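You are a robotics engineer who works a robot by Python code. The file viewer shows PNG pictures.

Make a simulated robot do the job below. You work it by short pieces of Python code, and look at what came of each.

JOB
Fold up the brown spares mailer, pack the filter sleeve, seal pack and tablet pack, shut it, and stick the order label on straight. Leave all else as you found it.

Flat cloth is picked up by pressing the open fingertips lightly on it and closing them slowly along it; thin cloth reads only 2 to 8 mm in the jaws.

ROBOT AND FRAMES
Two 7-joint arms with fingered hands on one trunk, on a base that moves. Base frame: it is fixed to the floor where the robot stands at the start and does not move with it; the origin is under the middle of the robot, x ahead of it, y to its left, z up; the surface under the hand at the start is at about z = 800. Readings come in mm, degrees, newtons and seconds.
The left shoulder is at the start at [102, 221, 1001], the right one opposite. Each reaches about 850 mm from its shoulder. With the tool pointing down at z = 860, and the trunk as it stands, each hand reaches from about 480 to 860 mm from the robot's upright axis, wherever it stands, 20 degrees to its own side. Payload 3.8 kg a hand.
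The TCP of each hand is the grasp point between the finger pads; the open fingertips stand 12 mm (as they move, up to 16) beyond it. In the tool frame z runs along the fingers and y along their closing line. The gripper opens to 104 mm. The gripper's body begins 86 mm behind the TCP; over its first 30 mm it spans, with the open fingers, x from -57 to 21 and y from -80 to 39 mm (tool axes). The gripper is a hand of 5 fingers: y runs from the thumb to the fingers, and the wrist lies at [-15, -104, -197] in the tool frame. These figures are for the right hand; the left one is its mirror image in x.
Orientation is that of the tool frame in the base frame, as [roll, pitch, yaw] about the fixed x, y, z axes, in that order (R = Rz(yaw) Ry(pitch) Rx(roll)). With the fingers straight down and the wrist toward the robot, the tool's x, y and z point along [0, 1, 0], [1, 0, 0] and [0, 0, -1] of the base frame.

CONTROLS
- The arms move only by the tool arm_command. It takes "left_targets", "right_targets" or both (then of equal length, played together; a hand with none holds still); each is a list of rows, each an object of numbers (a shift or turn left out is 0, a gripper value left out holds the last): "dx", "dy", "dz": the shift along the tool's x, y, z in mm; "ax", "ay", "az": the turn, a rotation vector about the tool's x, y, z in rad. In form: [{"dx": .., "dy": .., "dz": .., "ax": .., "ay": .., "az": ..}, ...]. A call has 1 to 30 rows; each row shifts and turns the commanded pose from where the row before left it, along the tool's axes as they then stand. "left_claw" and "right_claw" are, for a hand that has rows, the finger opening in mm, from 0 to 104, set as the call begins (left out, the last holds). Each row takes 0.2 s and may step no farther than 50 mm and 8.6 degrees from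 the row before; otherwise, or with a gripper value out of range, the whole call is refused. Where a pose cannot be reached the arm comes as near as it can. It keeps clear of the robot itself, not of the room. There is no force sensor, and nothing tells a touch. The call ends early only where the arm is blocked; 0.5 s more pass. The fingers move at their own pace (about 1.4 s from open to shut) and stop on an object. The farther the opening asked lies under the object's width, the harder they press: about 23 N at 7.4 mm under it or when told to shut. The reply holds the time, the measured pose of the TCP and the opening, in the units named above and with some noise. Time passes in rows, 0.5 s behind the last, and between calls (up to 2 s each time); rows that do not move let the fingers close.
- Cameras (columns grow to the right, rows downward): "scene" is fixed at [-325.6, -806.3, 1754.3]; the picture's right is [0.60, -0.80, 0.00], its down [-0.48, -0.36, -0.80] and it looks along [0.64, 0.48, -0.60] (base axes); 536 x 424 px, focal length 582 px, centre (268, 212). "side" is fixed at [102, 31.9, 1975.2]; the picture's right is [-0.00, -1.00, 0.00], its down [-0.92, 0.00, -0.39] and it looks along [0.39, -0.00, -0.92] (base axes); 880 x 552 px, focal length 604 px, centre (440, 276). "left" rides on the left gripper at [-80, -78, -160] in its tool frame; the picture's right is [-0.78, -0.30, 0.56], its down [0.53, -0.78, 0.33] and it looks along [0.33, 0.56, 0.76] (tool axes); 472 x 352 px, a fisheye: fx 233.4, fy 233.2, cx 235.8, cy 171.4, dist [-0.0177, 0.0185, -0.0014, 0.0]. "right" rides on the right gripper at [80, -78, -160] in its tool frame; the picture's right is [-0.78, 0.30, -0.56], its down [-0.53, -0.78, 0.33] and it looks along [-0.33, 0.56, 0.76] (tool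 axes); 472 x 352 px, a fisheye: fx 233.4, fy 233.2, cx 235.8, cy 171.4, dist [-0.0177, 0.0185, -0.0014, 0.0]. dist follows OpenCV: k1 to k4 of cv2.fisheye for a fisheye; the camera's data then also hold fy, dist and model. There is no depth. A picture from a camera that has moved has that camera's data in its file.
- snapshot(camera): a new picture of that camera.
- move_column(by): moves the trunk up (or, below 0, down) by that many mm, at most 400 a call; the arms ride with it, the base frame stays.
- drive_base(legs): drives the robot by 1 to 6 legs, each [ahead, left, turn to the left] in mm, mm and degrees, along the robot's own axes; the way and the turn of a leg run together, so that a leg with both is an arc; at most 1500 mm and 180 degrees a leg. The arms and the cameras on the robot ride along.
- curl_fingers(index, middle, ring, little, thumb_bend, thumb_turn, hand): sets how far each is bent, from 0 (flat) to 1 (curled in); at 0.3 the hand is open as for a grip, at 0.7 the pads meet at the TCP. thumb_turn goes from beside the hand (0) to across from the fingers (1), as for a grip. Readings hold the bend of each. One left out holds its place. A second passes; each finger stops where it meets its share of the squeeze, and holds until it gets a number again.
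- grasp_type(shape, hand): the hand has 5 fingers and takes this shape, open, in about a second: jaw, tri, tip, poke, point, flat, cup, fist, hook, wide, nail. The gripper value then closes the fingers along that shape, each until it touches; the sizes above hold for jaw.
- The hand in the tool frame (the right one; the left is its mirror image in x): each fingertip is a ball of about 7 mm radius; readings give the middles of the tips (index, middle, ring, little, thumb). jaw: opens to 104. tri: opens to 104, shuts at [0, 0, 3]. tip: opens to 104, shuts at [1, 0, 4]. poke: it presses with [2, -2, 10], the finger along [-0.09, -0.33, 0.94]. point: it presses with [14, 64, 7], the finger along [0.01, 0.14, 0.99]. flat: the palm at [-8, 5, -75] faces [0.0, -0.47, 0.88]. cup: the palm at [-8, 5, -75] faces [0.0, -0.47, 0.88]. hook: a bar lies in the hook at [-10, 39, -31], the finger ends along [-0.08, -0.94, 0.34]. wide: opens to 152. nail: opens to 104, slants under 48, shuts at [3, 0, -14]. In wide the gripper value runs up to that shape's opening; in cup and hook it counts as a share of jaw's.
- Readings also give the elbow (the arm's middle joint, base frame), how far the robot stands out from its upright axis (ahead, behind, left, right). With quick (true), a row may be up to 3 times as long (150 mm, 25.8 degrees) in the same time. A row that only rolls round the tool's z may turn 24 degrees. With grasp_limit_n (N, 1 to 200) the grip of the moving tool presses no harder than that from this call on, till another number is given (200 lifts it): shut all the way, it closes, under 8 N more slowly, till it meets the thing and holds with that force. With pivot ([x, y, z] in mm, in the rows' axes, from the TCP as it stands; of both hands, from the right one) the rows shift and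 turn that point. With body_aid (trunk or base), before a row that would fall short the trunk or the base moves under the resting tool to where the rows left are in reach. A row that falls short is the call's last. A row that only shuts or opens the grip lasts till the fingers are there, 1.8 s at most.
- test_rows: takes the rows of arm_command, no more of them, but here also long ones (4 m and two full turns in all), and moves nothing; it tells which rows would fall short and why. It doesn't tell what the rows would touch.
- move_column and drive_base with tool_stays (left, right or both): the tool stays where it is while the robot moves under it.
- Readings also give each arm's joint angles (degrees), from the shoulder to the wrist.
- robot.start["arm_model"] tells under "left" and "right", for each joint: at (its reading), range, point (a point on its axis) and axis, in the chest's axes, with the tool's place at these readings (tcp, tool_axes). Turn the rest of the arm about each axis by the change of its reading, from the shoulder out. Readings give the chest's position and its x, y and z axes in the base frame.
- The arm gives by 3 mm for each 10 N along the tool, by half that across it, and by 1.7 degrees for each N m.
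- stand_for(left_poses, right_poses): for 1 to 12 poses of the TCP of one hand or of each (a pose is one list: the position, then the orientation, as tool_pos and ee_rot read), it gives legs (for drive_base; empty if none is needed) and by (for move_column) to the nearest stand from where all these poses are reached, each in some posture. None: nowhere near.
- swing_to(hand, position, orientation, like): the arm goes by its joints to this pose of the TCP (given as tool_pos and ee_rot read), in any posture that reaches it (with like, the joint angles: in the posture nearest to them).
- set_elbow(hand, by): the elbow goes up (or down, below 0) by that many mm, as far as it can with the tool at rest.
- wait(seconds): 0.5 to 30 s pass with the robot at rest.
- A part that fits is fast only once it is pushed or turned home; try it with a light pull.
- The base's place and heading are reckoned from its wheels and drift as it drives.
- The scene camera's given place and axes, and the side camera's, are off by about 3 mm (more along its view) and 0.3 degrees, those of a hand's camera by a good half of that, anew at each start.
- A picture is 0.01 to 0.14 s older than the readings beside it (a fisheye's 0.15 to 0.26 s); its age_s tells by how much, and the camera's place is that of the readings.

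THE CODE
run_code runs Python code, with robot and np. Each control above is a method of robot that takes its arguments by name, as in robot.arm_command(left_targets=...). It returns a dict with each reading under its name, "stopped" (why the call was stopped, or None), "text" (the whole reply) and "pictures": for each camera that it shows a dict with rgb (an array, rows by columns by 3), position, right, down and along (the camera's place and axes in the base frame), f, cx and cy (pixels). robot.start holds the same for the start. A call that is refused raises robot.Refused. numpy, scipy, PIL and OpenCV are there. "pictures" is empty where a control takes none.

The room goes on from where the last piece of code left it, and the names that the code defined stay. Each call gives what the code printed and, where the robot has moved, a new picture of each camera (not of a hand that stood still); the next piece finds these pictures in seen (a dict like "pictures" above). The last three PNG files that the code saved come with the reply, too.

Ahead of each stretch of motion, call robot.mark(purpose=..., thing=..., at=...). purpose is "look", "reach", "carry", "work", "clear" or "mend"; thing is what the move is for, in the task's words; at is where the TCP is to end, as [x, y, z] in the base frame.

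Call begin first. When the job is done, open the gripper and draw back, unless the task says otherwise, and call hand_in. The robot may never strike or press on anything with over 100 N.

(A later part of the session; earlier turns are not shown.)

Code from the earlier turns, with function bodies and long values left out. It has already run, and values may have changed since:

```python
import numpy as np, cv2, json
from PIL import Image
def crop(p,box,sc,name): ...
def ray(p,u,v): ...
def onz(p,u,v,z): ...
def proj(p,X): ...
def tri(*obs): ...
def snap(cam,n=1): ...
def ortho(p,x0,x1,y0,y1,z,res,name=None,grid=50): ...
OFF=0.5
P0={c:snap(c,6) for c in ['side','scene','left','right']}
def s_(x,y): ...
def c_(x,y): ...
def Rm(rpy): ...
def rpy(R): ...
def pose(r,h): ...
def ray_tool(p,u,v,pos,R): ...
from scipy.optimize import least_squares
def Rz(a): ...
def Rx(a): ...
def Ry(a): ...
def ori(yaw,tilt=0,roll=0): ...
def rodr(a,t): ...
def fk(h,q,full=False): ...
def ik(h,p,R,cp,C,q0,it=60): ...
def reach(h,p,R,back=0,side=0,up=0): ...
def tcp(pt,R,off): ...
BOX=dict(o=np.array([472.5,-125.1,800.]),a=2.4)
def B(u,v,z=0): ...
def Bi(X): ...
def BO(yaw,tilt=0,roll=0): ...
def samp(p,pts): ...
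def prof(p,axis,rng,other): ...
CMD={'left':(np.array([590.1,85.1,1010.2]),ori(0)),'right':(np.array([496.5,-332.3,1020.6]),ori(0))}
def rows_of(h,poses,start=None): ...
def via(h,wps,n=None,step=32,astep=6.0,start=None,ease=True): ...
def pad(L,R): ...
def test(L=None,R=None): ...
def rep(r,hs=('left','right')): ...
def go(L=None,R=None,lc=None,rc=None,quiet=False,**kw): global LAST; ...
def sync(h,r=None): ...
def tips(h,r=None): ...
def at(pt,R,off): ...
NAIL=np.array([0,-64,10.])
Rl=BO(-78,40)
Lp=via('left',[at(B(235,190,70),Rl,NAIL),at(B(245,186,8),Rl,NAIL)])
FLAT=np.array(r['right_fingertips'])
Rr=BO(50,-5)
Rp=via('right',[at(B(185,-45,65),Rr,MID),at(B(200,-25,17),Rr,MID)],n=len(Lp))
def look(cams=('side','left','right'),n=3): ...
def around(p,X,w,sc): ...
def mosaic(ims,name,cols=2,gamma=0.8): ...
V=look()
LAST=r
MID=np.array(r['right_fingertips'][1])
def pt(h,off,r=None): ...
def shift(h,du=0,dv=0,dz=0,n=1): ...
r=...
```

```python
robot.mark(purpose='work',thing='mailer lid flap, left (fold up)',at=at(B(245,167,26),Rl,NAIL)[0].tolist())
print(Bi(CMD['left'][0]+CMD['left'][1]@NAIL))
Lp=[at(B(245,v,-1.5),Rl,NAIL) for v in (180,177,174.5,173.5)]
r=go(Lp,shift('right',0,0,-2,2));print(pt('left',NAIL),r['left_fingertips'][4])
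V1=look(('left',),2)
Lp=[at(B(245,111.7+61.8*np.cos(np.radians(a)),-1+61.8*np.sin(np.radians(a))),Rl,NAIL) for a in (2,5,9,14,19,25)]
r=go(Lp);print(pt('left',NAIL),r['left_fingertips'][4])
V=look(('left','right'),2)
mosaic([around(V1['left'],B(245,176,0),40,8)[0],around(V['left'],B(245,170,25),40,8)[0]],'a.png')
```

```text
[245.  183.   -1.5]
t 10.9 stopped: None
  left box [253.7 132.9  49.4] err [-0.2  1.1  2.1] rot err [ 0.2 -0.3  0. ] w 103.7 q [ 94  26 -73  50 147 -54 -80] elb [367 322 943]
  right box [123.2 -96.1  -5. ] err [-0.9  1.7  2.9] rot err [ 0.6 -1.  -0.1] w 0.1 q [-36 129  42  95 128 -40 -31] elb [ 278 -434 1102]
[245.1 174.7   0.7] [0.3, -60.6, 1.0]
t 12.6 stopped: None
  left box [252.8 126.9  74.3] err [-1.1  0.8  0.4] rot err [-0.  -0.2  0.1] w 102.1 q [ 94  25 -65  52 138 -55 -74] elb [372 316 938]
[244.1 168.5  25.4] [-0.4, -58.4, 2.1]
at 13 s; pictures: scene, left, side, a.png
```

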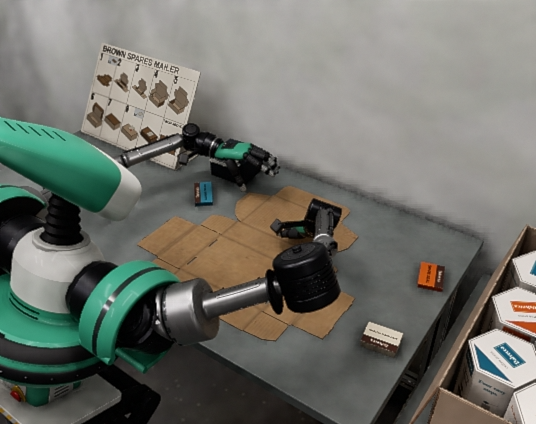

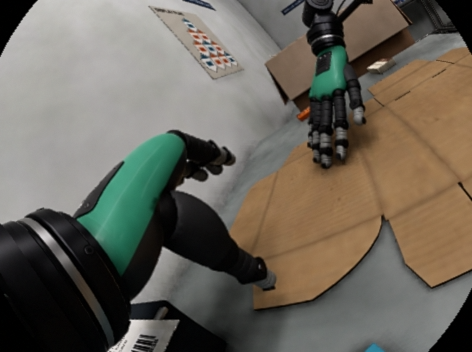

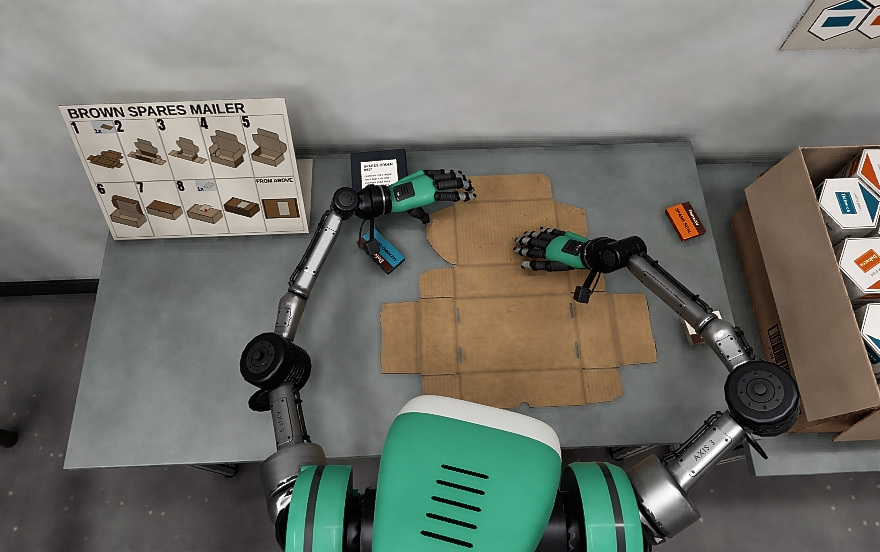

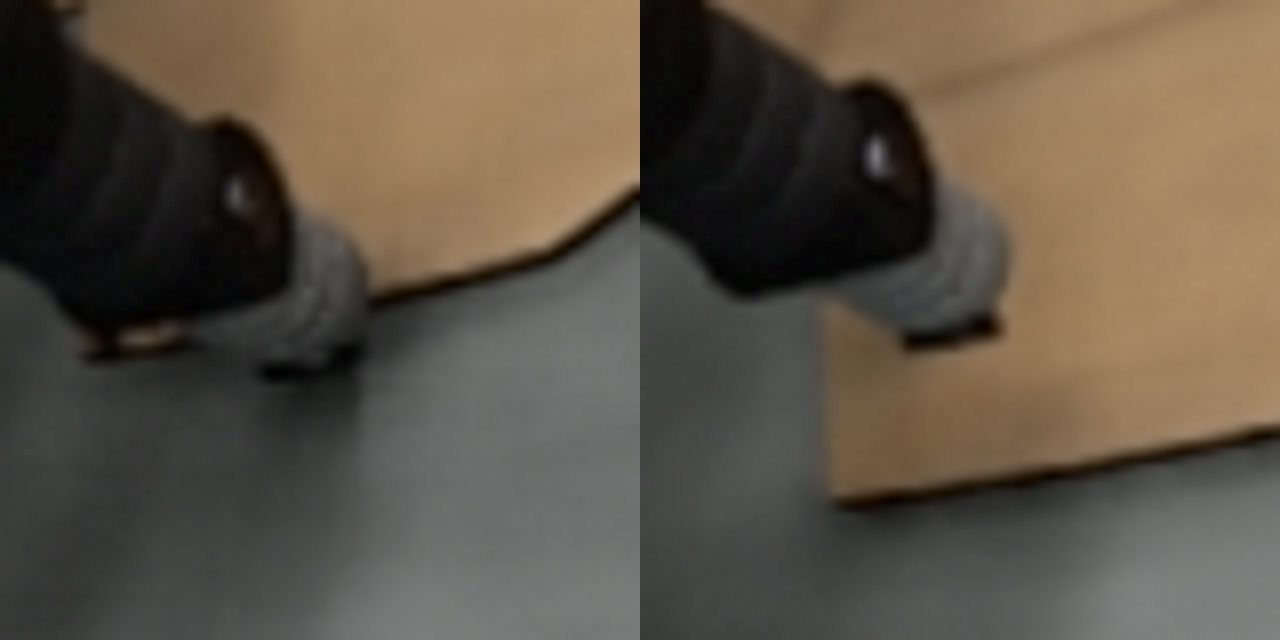

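```python
im,(u0,v0,sc)=around(V1['left'],B(245,176,0),40,8)
for nm,(x,y) in dict(nailA=(262,372),nailB=(362,352),edge1=(400,297),edge2=(550,255),edge0=(90,357)).items():
    print(nm,Bi(onz(V1['left'],u0+x/sc,v0+y/sc,799.5)))
print(Bi(V1['left']['position']))
pl,Rl_=pose(LAST,'left')
im2,(u0,v0,sc)=around(V['left'],B(245,170,25),40,8)
for nm,(x,y) in dict(nailA=(903-640,346),nailB=(1002-640,327)).items():
    o,d=ray_tool(V['left'],u0+x/sc,v0+y/sc,pl,Rl_);print(nm,[np.round(o+d*(z-o[2])/d[2],1) for z in (0,3,6,10)])
def big(p,X,w,sc,g=0.55):
    im,_=around(p,X,w,sc);return Image.fromarray((255*(np.array(im)/255.)**g).astype(np.uint8))
V=look(('left','right','side','scene'),6)
T=pl+Rl_@np.array(LAST['left_fingertips'][4])
pr,Rr_=pose(LAST,'right');TT=pr+Rr_@np.array(LAST['right_fingertips'][4]);TM=pr+Rr_@np.array(LAST['right_fingertips'][1])
mosaic([big(V1['left'],B(245,178,3),18,14),big(V['left'],T,18,14),big(V['right'],TT,18,14),big(V['left'],TT,18,14),big(V['left'],TM,18,14),big(V['scene'],T,12,21)],'a.png',3,1)
print(proj(V['left'],T),proj(V['right'],TT),proj(V['left'],TT))
```

```text
nailA [251.9 179.8  -0.5]
nailB [240.  179.8  -0.5]
edge1 [236.9 174.   -0.5]
edge2 [220.4 173.5  -0.5]
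edge0 [276.8 173.4  -0.5]
[139.9 275.  121. ]
nailA [array([  3.2, -65.5,   0. ]), array([  4.8, -65.3,   3. ]), array([  6.4, -65.1,   6. ]), array([  8.5, -64.7,  10. ])]
nailB [array([ -6.9, -67.4,   0. ]), array([ -5.5, -67.1,   3. ]), array([ -4.1, -66.9,   6. ]), array([ -2.3, -66.7,  10. ])]
[[265.1 279.8]] [[247.  110.2]] [[358.7 121.3]]
at 13 s; pictures: a.png
```

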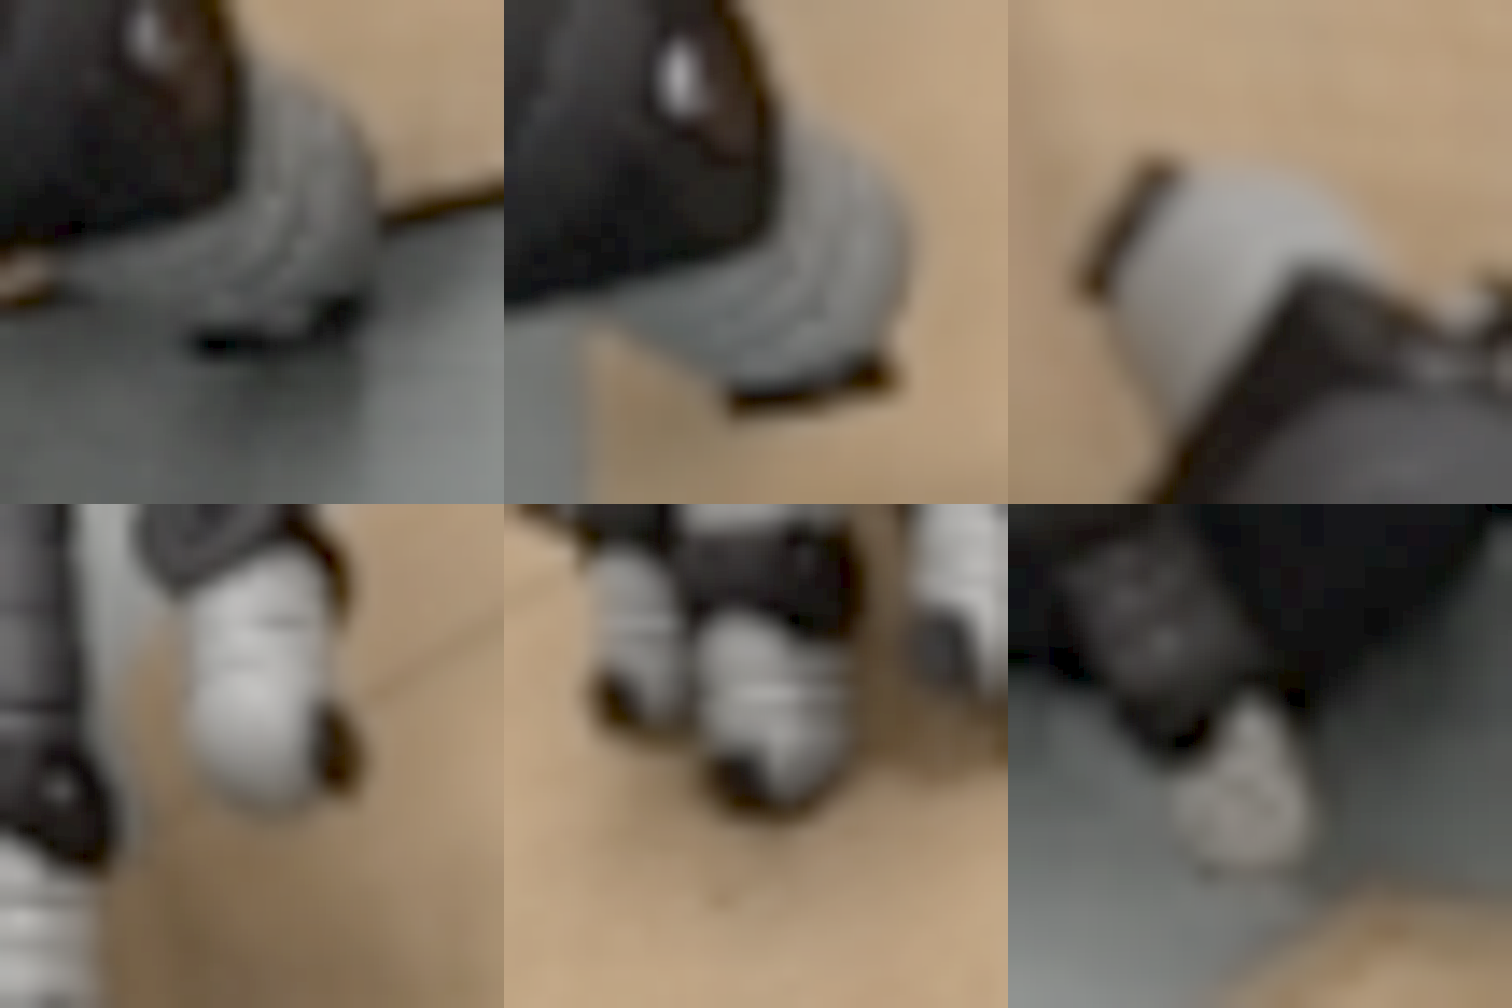

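```python
NAIL=np.array([0,-66.7,7.5])
robot.mark(purpose='mend',thing='mailer lid flap, left (nail fell short of its edge)',at=at(B(245,171,-1),Rl,NAIL)[0].tolist())
Lp=via('left',[at(B(245,181,8),Rl,NAIL),at(B(245,180,-0.6),Rl,NAIL)],n=4)+[at(B(245,v,-0.8),Rl,NAIL) for v in (177,174,172,170.8)]
r=go(Lp);print(pt('left',NAIL),r['left_fingertips'][4])
V1=look(('left',),2)
robot.mark(purpose='work',thing='mailer lid flap, left (fold up)',at=at(B(245,165,25),Rl,NAIL)[0].tolist())
Lp=[at(B(245,111.7+59.3*np.cos(np.radians(a)),-0.8+59.3*np.sin(np.radians(a))),Rl,NAIL) for a in (2,5,9,14,19,25)]
r=go(Lp);print(pt('left',NAIL),r['left_fingertips'][4])
V=look(('left','right'),2)
mosaic([around(V1['left'],B(245,176,0),40,8)[0],around(V['left'],B(245,170,25),40,8)[0]],'a.png')
```

```text
t 14.7 stopped: None
  left box [254.5 127.8  48.2] err [-0.2  2.2  0.4] rot err [ 0.4 -0.2  0.2] w 99.8 q [ 91  24 -64  50 138 -56 -77] elb [372 315 927]
[244.9 173.3  -0.2] [1.0, -60.3, 0.8]
t 16.3 stopped: None
  left box [254.8 120.4  72.6] err [ 0.1  0.3 -0.3] rot err [-0.1 -0.2  0.1] w 99.8 q [ 93  24 -64  51 136 -55 -74] elb [373 313 937]
[245.3 165.6  23.8] [0.1, -59.9, 0.9]
at 16 s; pictures: scene, left, side, a.png
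```

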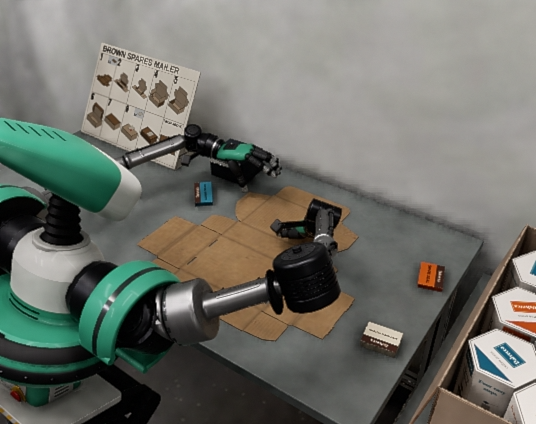

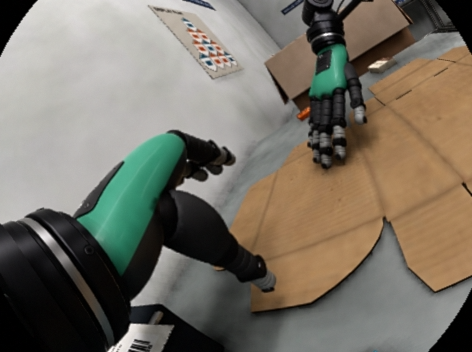

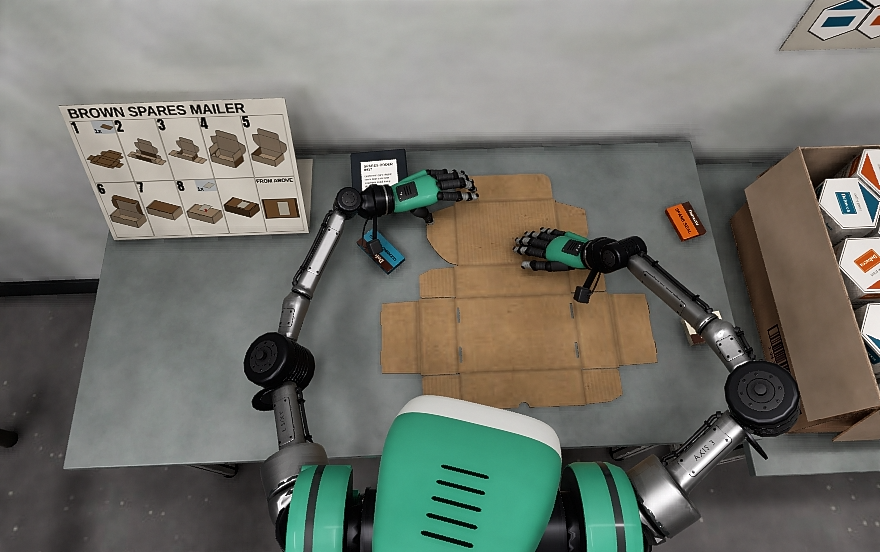

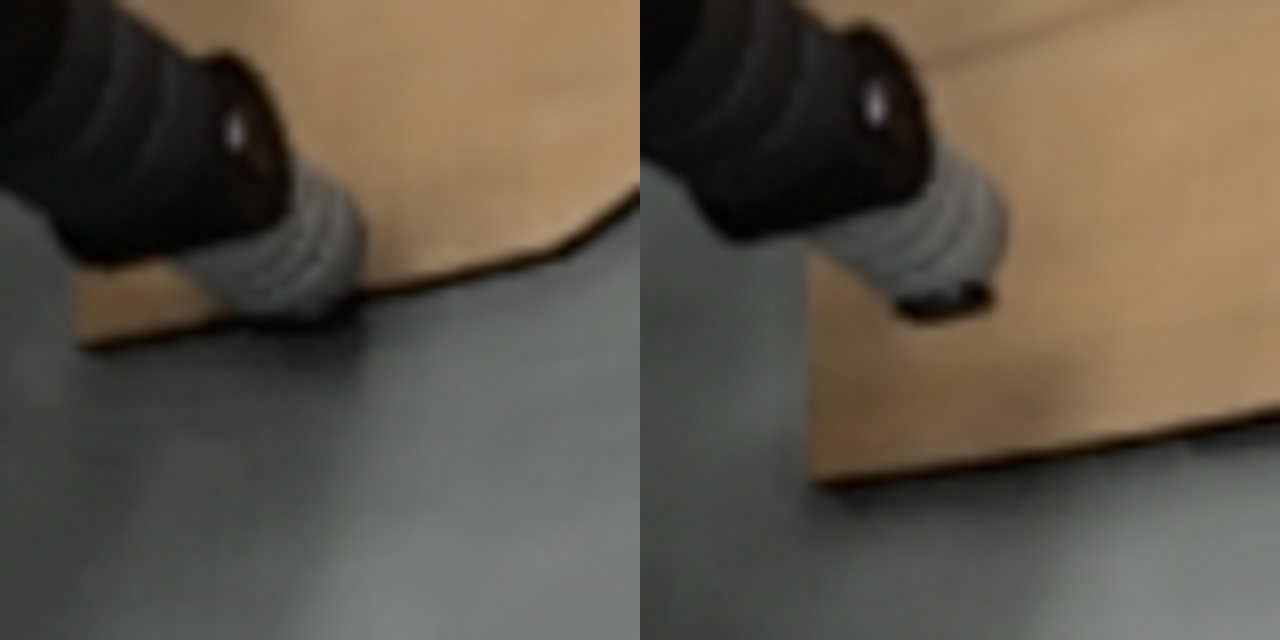

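```python
robot.mark(purpose='mend',thing='mailer lid flap, left (flatter nail attack)',at=B(250,165,30).tolist())
r=robot.grasp_type(shape='nail',hand='left');LAST=r;print(r['left_fingertips'],r['left_width'],r['left_bend'])
Rl=BO(-80,28)
Lp=via('left',[(B(250,165,32),Rl)],n=6)
r=go(Lp,lc=30);print(r['left_fingertips'],r['left_width'],r['left_bend'],tips('left'))
V=look(('left','right','side','scene'),4)
pl,Rl_=pose(LAST,'left');T=pl+Rl_@np.array(LAST['left_fingertips'][4])
mosaic([big(V['left'],T,40,8),big(V['right'],T,40,8),big(V['side'],T,32,10),big(V['scene'],T,20,16)],'a.png',2,1)
```

```text
[[-1.4, 58.3, 3.0], [9.1, -3.0, -45.3], [24.2, -7.1, -51.6], [36.8, -9.3, -57.6], [0.9, -58.6, 1.0]] 99.0 [0.31, 0.92, 0.93, 0.93, 0.11, 1.0]
t 19.1 stopped: None
  left box [251.1 165.2  30.6] err [ 1.1  0.3 -1.4] rot err [-0.1 -0.   0.2] w 43.2 q [ 96  26 -71  48 133 -62 -72] elb [374 321 953]
[[-1.8, 23.1, -14.0], [8.9, -3.8, -46.6], [25.2, -7.3, -55.2], [35.9, -8.6, -61.6], [-0.9, -33.3, -9.4]] 43.2 [0.7, 0.93, 0.95, 0.96, 0.38, 1.0] [[251.8 151.3  53.8]
 [255.4 191.7  69.9]
 [270.2 201.6  75.9]
 [280.  207.6  80.9]
 [244.3 198.3  23.2]]
at 19 s; pictures: scene, left, side, a.png
```

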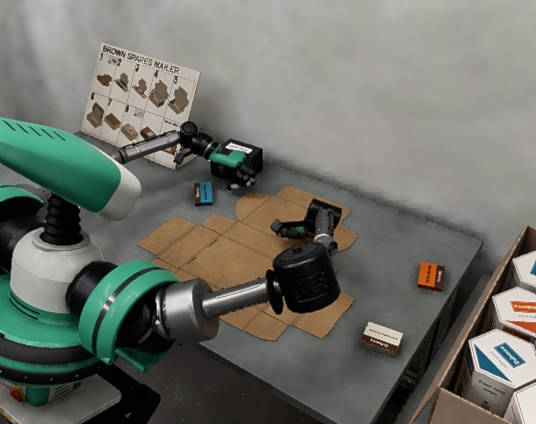

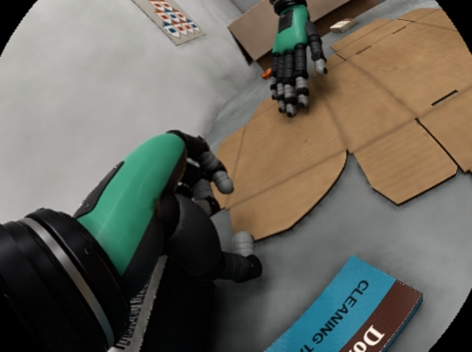

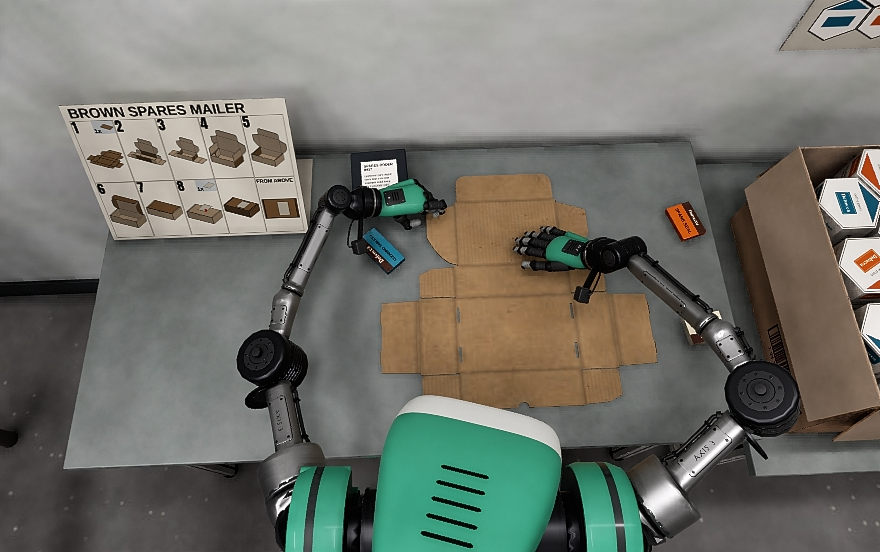

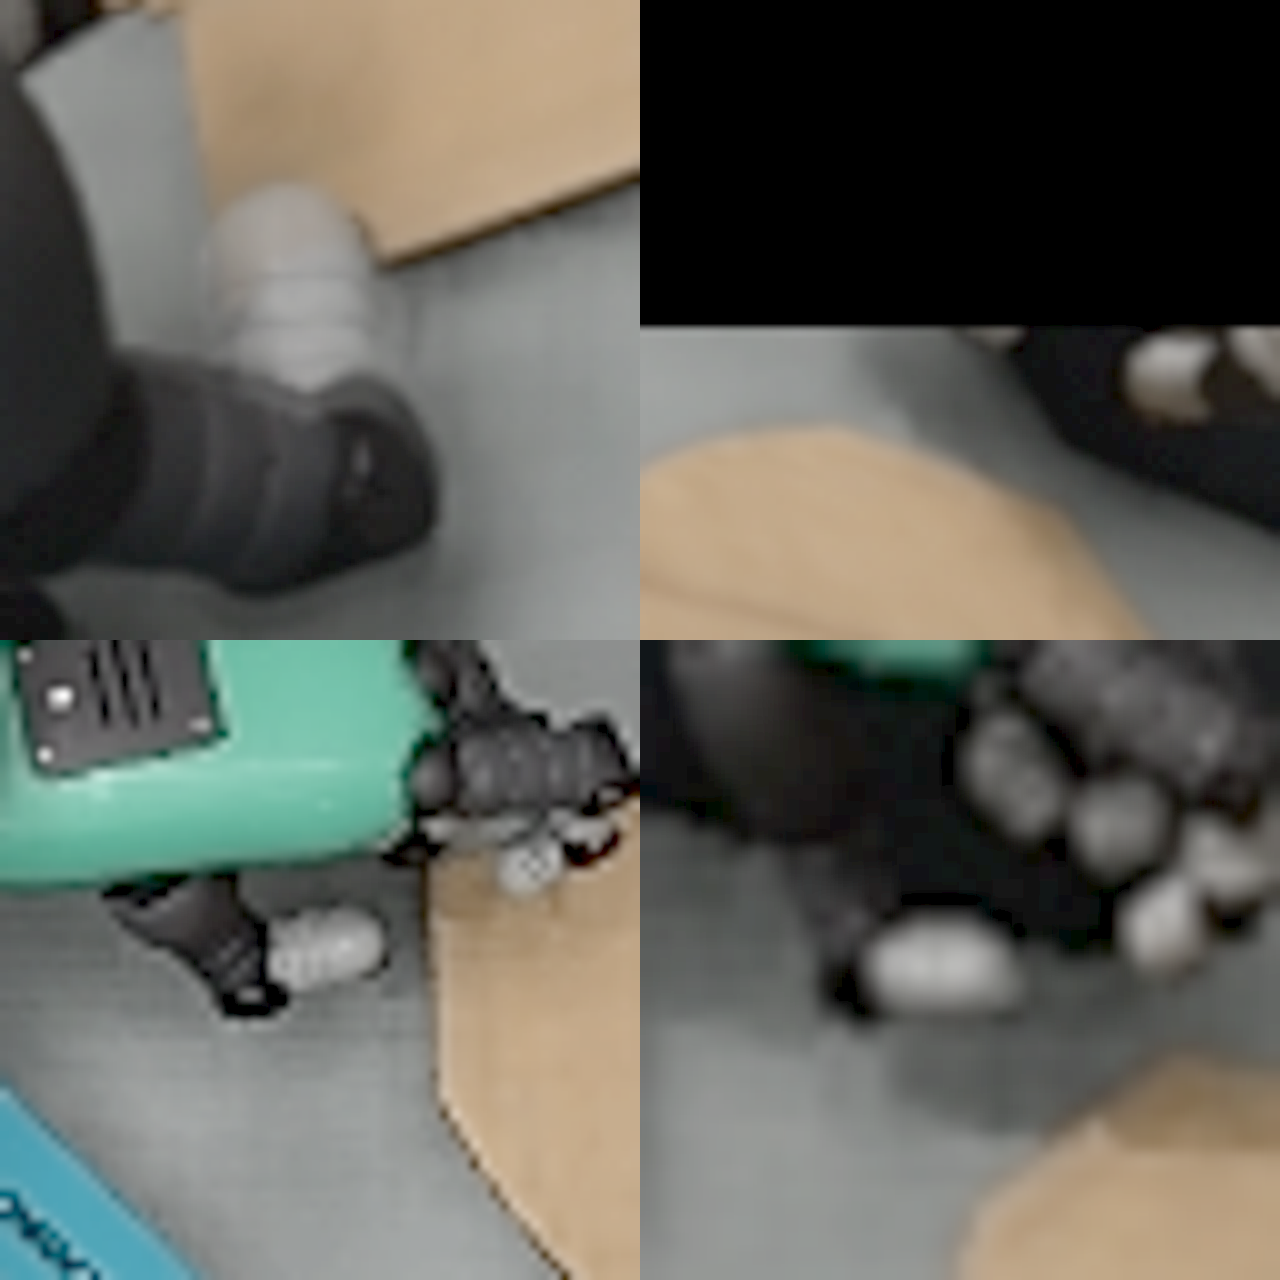

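```python
def px(c,X,w,sc,x,y):
    _,(u0,v0,s)=around(V[c],X,w,sc);return (V[c],u0+x/s,v0+y/s)
tip=tri(px('left',T,40,8,292,262),px('side',T,32,10,350,940-640))
kn=tri(px('left',T,40,8,345,455),px('side',T,32,10,245,975-640))
print(Bi(tip[0]),tip[1],Bi(kn[0]),kn[1])
print('tool',Rl_.T@(tip[0]-pl),Rl_.T@(kn[0]-pl))
tip2=tri(px('left',T,40,8,292,262),px('scene',T,20,16,985-640,965-640));kn2=tri(px('left',T,40,8,345,455),px('scene',T,20,16,850-640,980-640))
print(Bi(tip2[0]),tip2[1],Bi(kn2[0]),kn2[1]);print('tool',Rl_.T@(tip2[0]-pl),Rl_.T@(kn2[0]-pl))
V=look(('left',),6);V['left']['rgb']=(255*(V['left']['rgb']/255.)**0.6).astype(np.uint8)
crop(V['left'],(150,120,300,300),7,'a.png')
```

```text
[246.6 192.8  26.8] [0.7, 0.7] [239.4 215.3  25. ] [1.3, 1.3]
tool [  0.4 -26.5  -9.8] [ -2.7 -48.  -19.2]
[243.4 194.   26.5] [1.9, 1.9] [234.7 215.9  22.1] [4.3, 4.3]
tool [ -2.5 -28.2 -10.4] [ -7.2 -50.6 -17.4]
at 19 s; pictures: a.png
```

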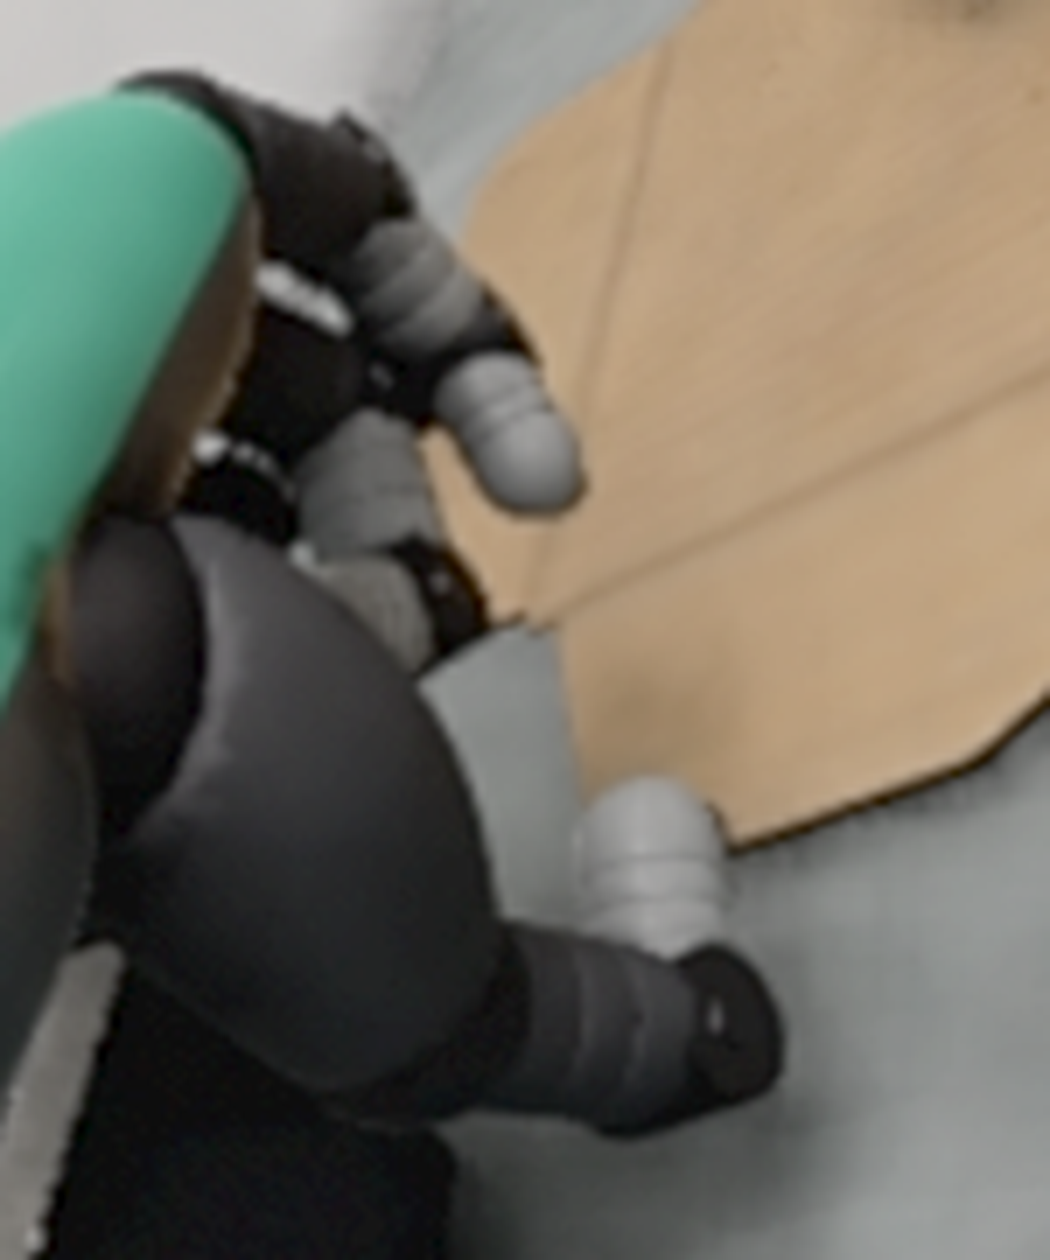

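```python
V=look(('side',),4)
print(prof(V['side'],'v',(-300,300),(34,50))[3],prof(V['side'],'v',(100,200),(225,240))[3],prof(P0['side'],'v',(100,200),(245,270))[3])
Rl=BO(-76,3)
NAIL=np.array([0,-27,-10.])+[-4.5,2.3,10.4]
Lp=via('left',[at(B(234,182,10),Rl,NAIL),at(B(233,181,3),Rl,NAIL)],n=7)
test(Lp)
robot.mark(purpose='mend',thing='mailer lid flap, left (nail to its edge)',at=Lp[-1][0].tolist())
r=go(Lp);print(r['left_fingertips'],r['left_width'],tips('left')[[0,4]])
NAIL=np.array(r['left_fingertips'][4])+[-4.5,2.3,10.4];print(NAIL,pt('left',NAIL))
for z in (0.5,-1,-2.5):
    r=go([at(B(233,181,z),Rl,NAIL)]);print(pt('left',NAIL),r['left_fingertips'][4],tips('left')[4])
V=look(('left','right'),3)
pl,Rl_=pose(LAST,'left');T=pl+Rl_@np.array(LAST['left_fingertips'][4])
mosaic([big(V['left'],T,30,11),big(V['right'],T,30,11)],'a.png',2,1)
```

```text
[-277.  -119.5 -115.   114.5  119.2  277.2] [175.2] [175.2]
every row is in reach
left fingertips at the last pose, as now bent (base frame): [[712.0, 25.0, 820.0], [716.0, 52.0, 852.0], [731.0, 60.0, 860.0], [741.0, 64.0, 866.0], [701.0, 67.0, 818.0]]
t 21.4 stopped: None
  left box [242.8 159.6   3.1] err [-0.6  1.4 -1.6] rot err [-0.1 -0.2 -0.1] w 30.0 q [106  19 -85  47 116 -64 -52] elb [386 287 989]
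[[-1.9, 21.6, -14.6], [8.9, -3.8, -46.6], [25.2, -7.3, -55.2], [36.2, -8.2, -60.8], [-2.2, -22.8, -14.5]] 30.0 [[245.9 139.   18.9]
 [235.  181.9  16.3]]
[ -6.7 -20.5  -4.1] [231.3 178.1   6. ]
t 22.0 stopped: None
  left box [244.1 162.8  -3.2] err [-0.4  0.3 -0.7] rot err [-0.1 -0.2 -0.2] w 30.0 q [105  19 -85  46 116 -64 -54] elb [386 288 987]
[232.7 181.3  -0.3] [-2.2, -22.8, -14.5] [236.3 185.2  10. ]
t 22.7 stopped: None
  left box [244.5 162.8  -4.3] err [ 0.   0.3 -0.3] rot err [-0.1 -0.2 -0.2] w 30.4 q [105  19 -85  46 116 -64 -54] elb [387 289 984]
[233.1 181.3  -1.4] [-2.2, -22.8, -14.5] [236.7 185.2   8.9]
t 23.4 stopped: None
  left box [243.9 162.8  -5.1] err [-0.6  0.3  0.4] rot err [-0.2 -0.3 -0.2] w 30.7 q [106  19 -88  47 119 -63 -54] elb [388 292 990]
[232.5 181.3  -2.2] [-2.2, -22.8, -14.5] [236.1 185.2   8.1]
at 23 s; pictures: scene, left, side, a.png
```

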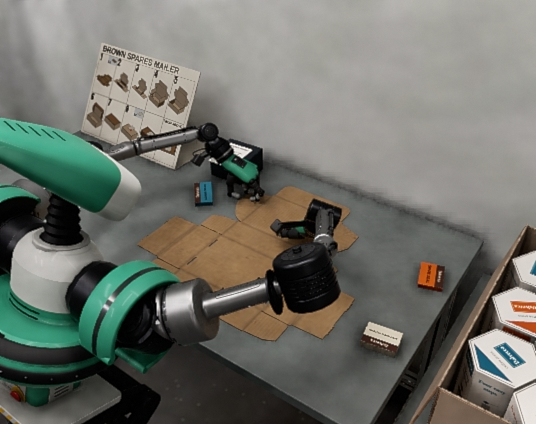

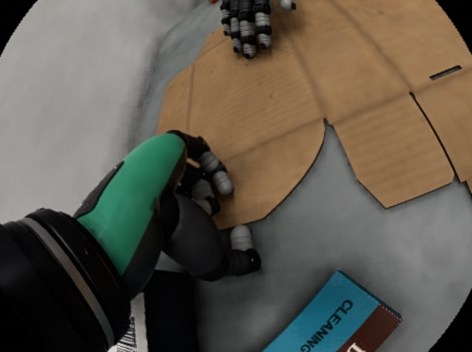

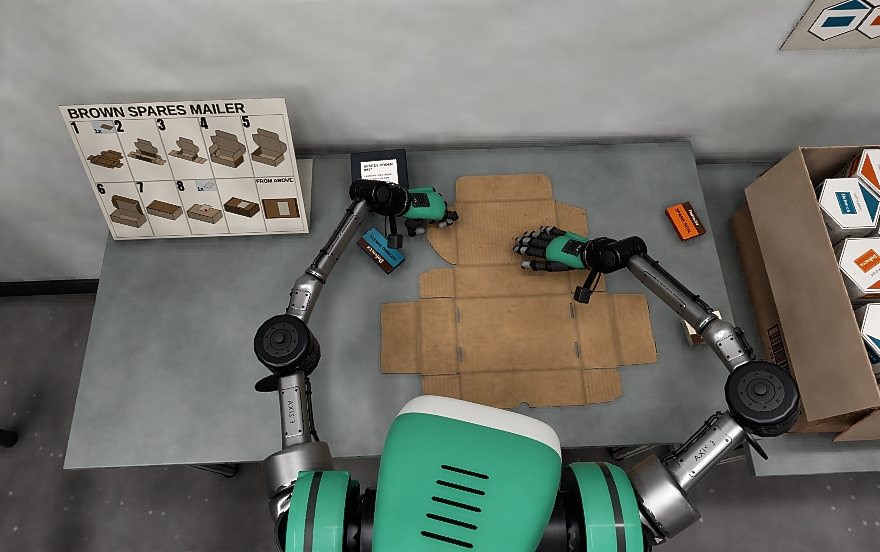

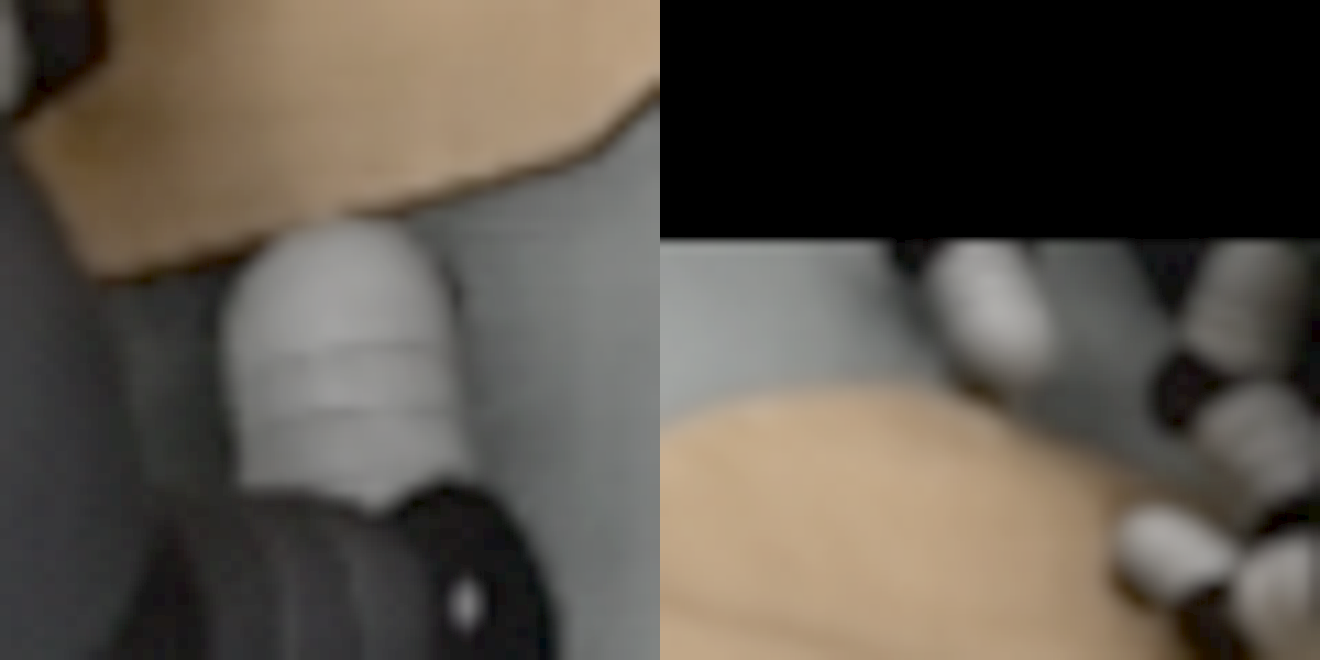

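```python
Rl=BO(-76,6)
robot.mark(purpose='work',thing='mailer lid flap, left (fold up)',at=at(B(233,171,5),Rl,NAIL)[0].tolist())
Lp=[at(B(233,v,-2.8),Rl,NAIL) for v in (179,176,173,171,170)]
r=go(Lp);print(pt('left',NAIL),r['left_fingertips'][4],tips('left')[[0,4]])
V1=look(('left','right'),2)
pl,Rl_=pose(LAST,'left');T=pl+Rl_@np.array(LAST['left_fingertips'][4])
Lp=[at(B(233,v,z),Rl,NAIL) for v,z in ((169.8,-1),(169.7,1),(169.5,4),(169.3,7))]
r=go(Lp);print(pt('left',NAIL),r['left_fingertips'][4],tips('left')[[0,4]])
V=look(('left','right'),2)
mosaic([big(V1['left'],T,36,9),big(V1['right'],T,30,11),big(V['left'],T,36,9),big(V['right'],T,30,11)],'a.png',2,1)
```

```text
t 24.9 stopped: None
  left box [244.6 154.8  -4.3] err [-0.1  3.4  0.4] rot err [ 0.1 -0.1  0.1] w 31.1 q [105  19 -86  47 119 -61 -55] elb [387 290 987]
[233.  173.3  -2.3] [-1.5, -24.2, -14.7] [[247.6 134.9  12.4]
 [236.9 179.2   7.8]]
t 26.2 stopped: None
  left box [246.5 153.4   2.4] err [ 1.9  2.8 -2.7] rot err [0.1 0.  0.1] w 30.6 q [106  19 -85  47 119 -62 -54] elb [387 290 990]
[235.  172.    4.4] [-2.2, -23.8, -14.8] [[249.6 133.6  19.1]
 [238.3 177.3  14.7]]
at 26 s; pictures: scene, left, side, a.png
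```

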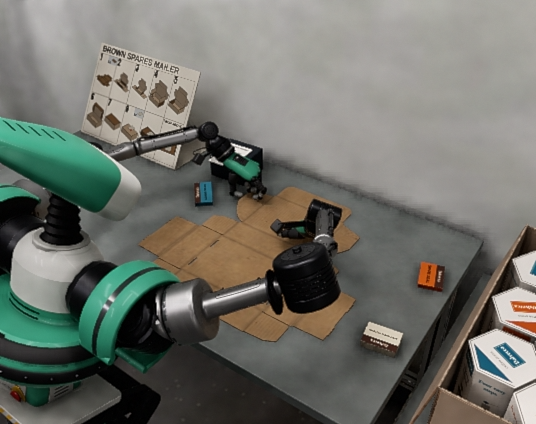

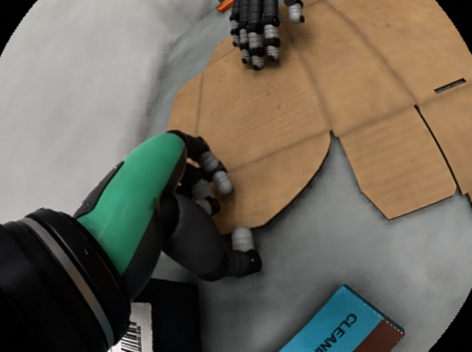

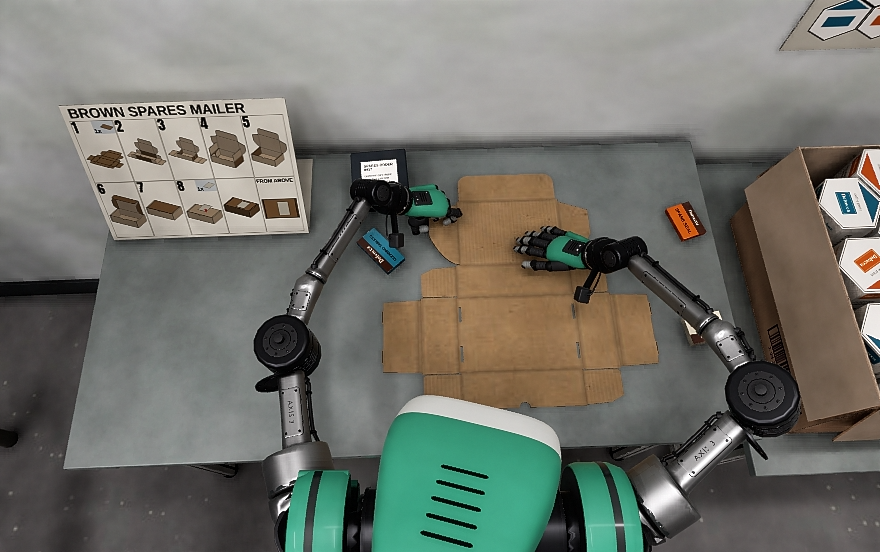

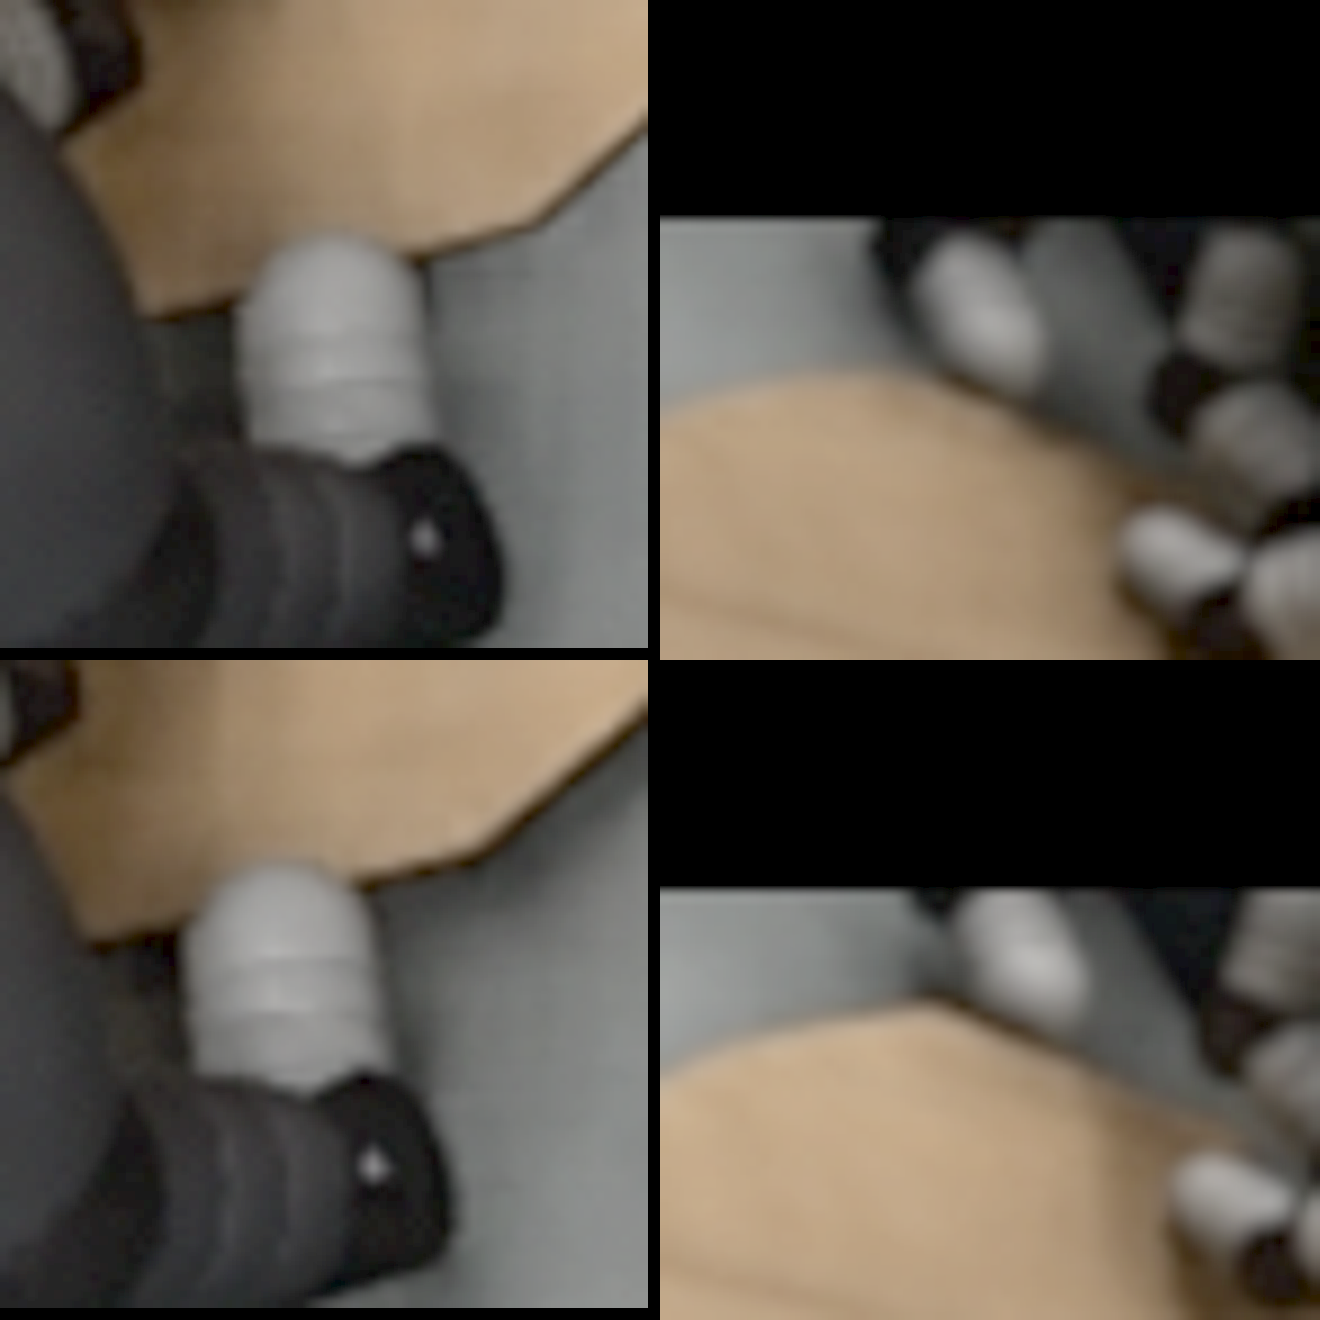

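```python
REF=P0['side'];REFBOX=dict(o=BOX['o'].copy(),a=BOX['a'])
def fitbox(p,regions,ref=REF,show=True):
    # match the picture to the start picture on base-plane patches (u0,u1,v0,v1)
    G=np.vstack([np.array(np.meshgrid(np.arange(a,b,1.),np.arange(c,d,1.))).reshape(2,-1).T for a,b,c,d in regions]);G=np.c_[G,np.zeros(len(G))]
    def S_(pp,o,a):
        X=o+(Rz(a)@G.T).T;uv=proj(pp,X)-OFF
        from scipy.ndimage import map_coordinates,gaussian_filter
        im=pp.setdefault('_f',None)
        if im is None:
            f=pp['rgb'].astype(float);im=pp['_f']=gaussian_filter((f[...,0]-f[...,2])/(f.sum(2)/3+20)+0.004*f[...,0],0.7)
        return map_coordinates(im,[uv[:,1],uv[:,0]],order=1)
    t=S_(ref,REFBOX['o'],REFBOX['a']);t=(t-t.mean())/t.std()
    def res(x):
        s=S_(p,np.array([x[0],x[1],800.]),x[2]);return (s-s.mean())/s.std()-t
    best=min((least_squares(res,[BOX['o'][0]+dx,BOX['o'][1]+dy,BOX['a']],diff_step=None,x_scale=[1,1,0.4],loss='soft_l1') for dx in (-5,0,5) for dy in (-5,0,5)),key=lambda s:s.cost)
    if show: print('box fit',best.x.round(2).tolist(),'rms',round(float(np.sqrt(np.mean(best.fun**2))),2))
    return best.x
SL=[(20,64,108,126),(-64,-20,108,126),(20,64,-126,-108),(-64,-20,-126,-108)]
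Vs=snap('side',4);x=fitbox(Vs,SL+[(-90,90,265,285),(-90,90,-285,-265)])
BOX['o'][:2]=x[:2];BOX['a']=x[2]
c1=tri(px('left',T,36,9,478,852-660),px('right',T,30,11,932-660,1005-660));print(Bi(c1[0]),c1[1])
Vk=V;V=V1;c0=tri(px('left',T,36,9,535,225),px('right',T,30,11,890-660,372));print(Bi(c0[0]),c0[1]);V=Vk
print(pt('left',NAIL),Bi(CMD['left'][0]+CMD['left'][1]@NAIL),tips('right')[:3]);rep(LAST)
```

```text
box fit [473.55, -128.57, 2.21] rms 0.22
[220.4 174.9   8.1] [0.3, 0.3]
[219.7 176.6   0.2] [0.4, 0.4]
[233.5 176.2   4.4] [231.5 173.6   7. ] [[179.7 -13.4  14.3]
 [202.5 -21.    7.9]
 [214.2 -39.6  12.7]]
t 26.2 stopped: None
  left box [245.1 157.7   2.4] err [ 1.9  2.8 -2.7] rot err [0.1 0.  0.1] w 30.6 q [106  19 -85  47 119 -62 -54] elb [387 290 990]
  right box [125.7 -94.6  -4.8] err [ 2.3 -0.6  3.1] rot err [ 0.7 -1.2 -0.4] w 0.1 q [-35 129  42  96 128 -40 -31] elb [ 276 -437 1099]
at 26 s; pictures: none, as the robot has not moved
```

```python
def arcL(a,rad,u=231.5,vh=111.7,zh=-2): return B(u,vh+rad*np.cos(np.radians(a)),zh+rad*np.sin(np.radians(a)))
Lp=[at(arcL(a,rad),Rl,NAIL) for a,rad in ((12,62.3),(17,62.2),(23,62),(30,61.8),(38,61.5),(46,61.2),(55,61))]
robot.mark(purpose='work',thing='mailer lid flap, left (fold up)',at=Lp[-1][0].tolist())
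r=go(Lp,shift('right',0,0,-1.5,2));print(pt('left',NAIL),r['left_fingertips'][4],tips('left')[[0,4]])
V=look(('left','right','side'),2)
pl,Rl_=pose(LAST,'left');T=pl+Rl_@np.array(LAST['left_fingertips'][4])
mosaic([big(V['left'],T,60,5.5,0.7),big(V['right'],B(233,140,30),60,5.5,0.7)],'a.png',2,1)
```

```text
t 28.2 stopped: None
  left box [243.  127.8  47.7] err [-0.1 -0.4  1.7] rot err [ 0.1  0.1 -0. ] w 30.7 q [109  15 -84  45 118 -65 -50] elb [ 393  269 1007]
  right box [124.4 -94.3  -6.4] err [ 1.  -0.3  3. ] rot err [ 0.9 -1.1 -0.4] w 0.1 q [-35 129  42  96 128 -40 -31] elb [ 272 -440 1099]
[231.4 146.3  49.7] [-2.3, -23.4, -15.4] [[246.  108.   64.4]
 [234.7 151.3  60.6]]
at 28 s; pictures: scene, left, side, a.png
```

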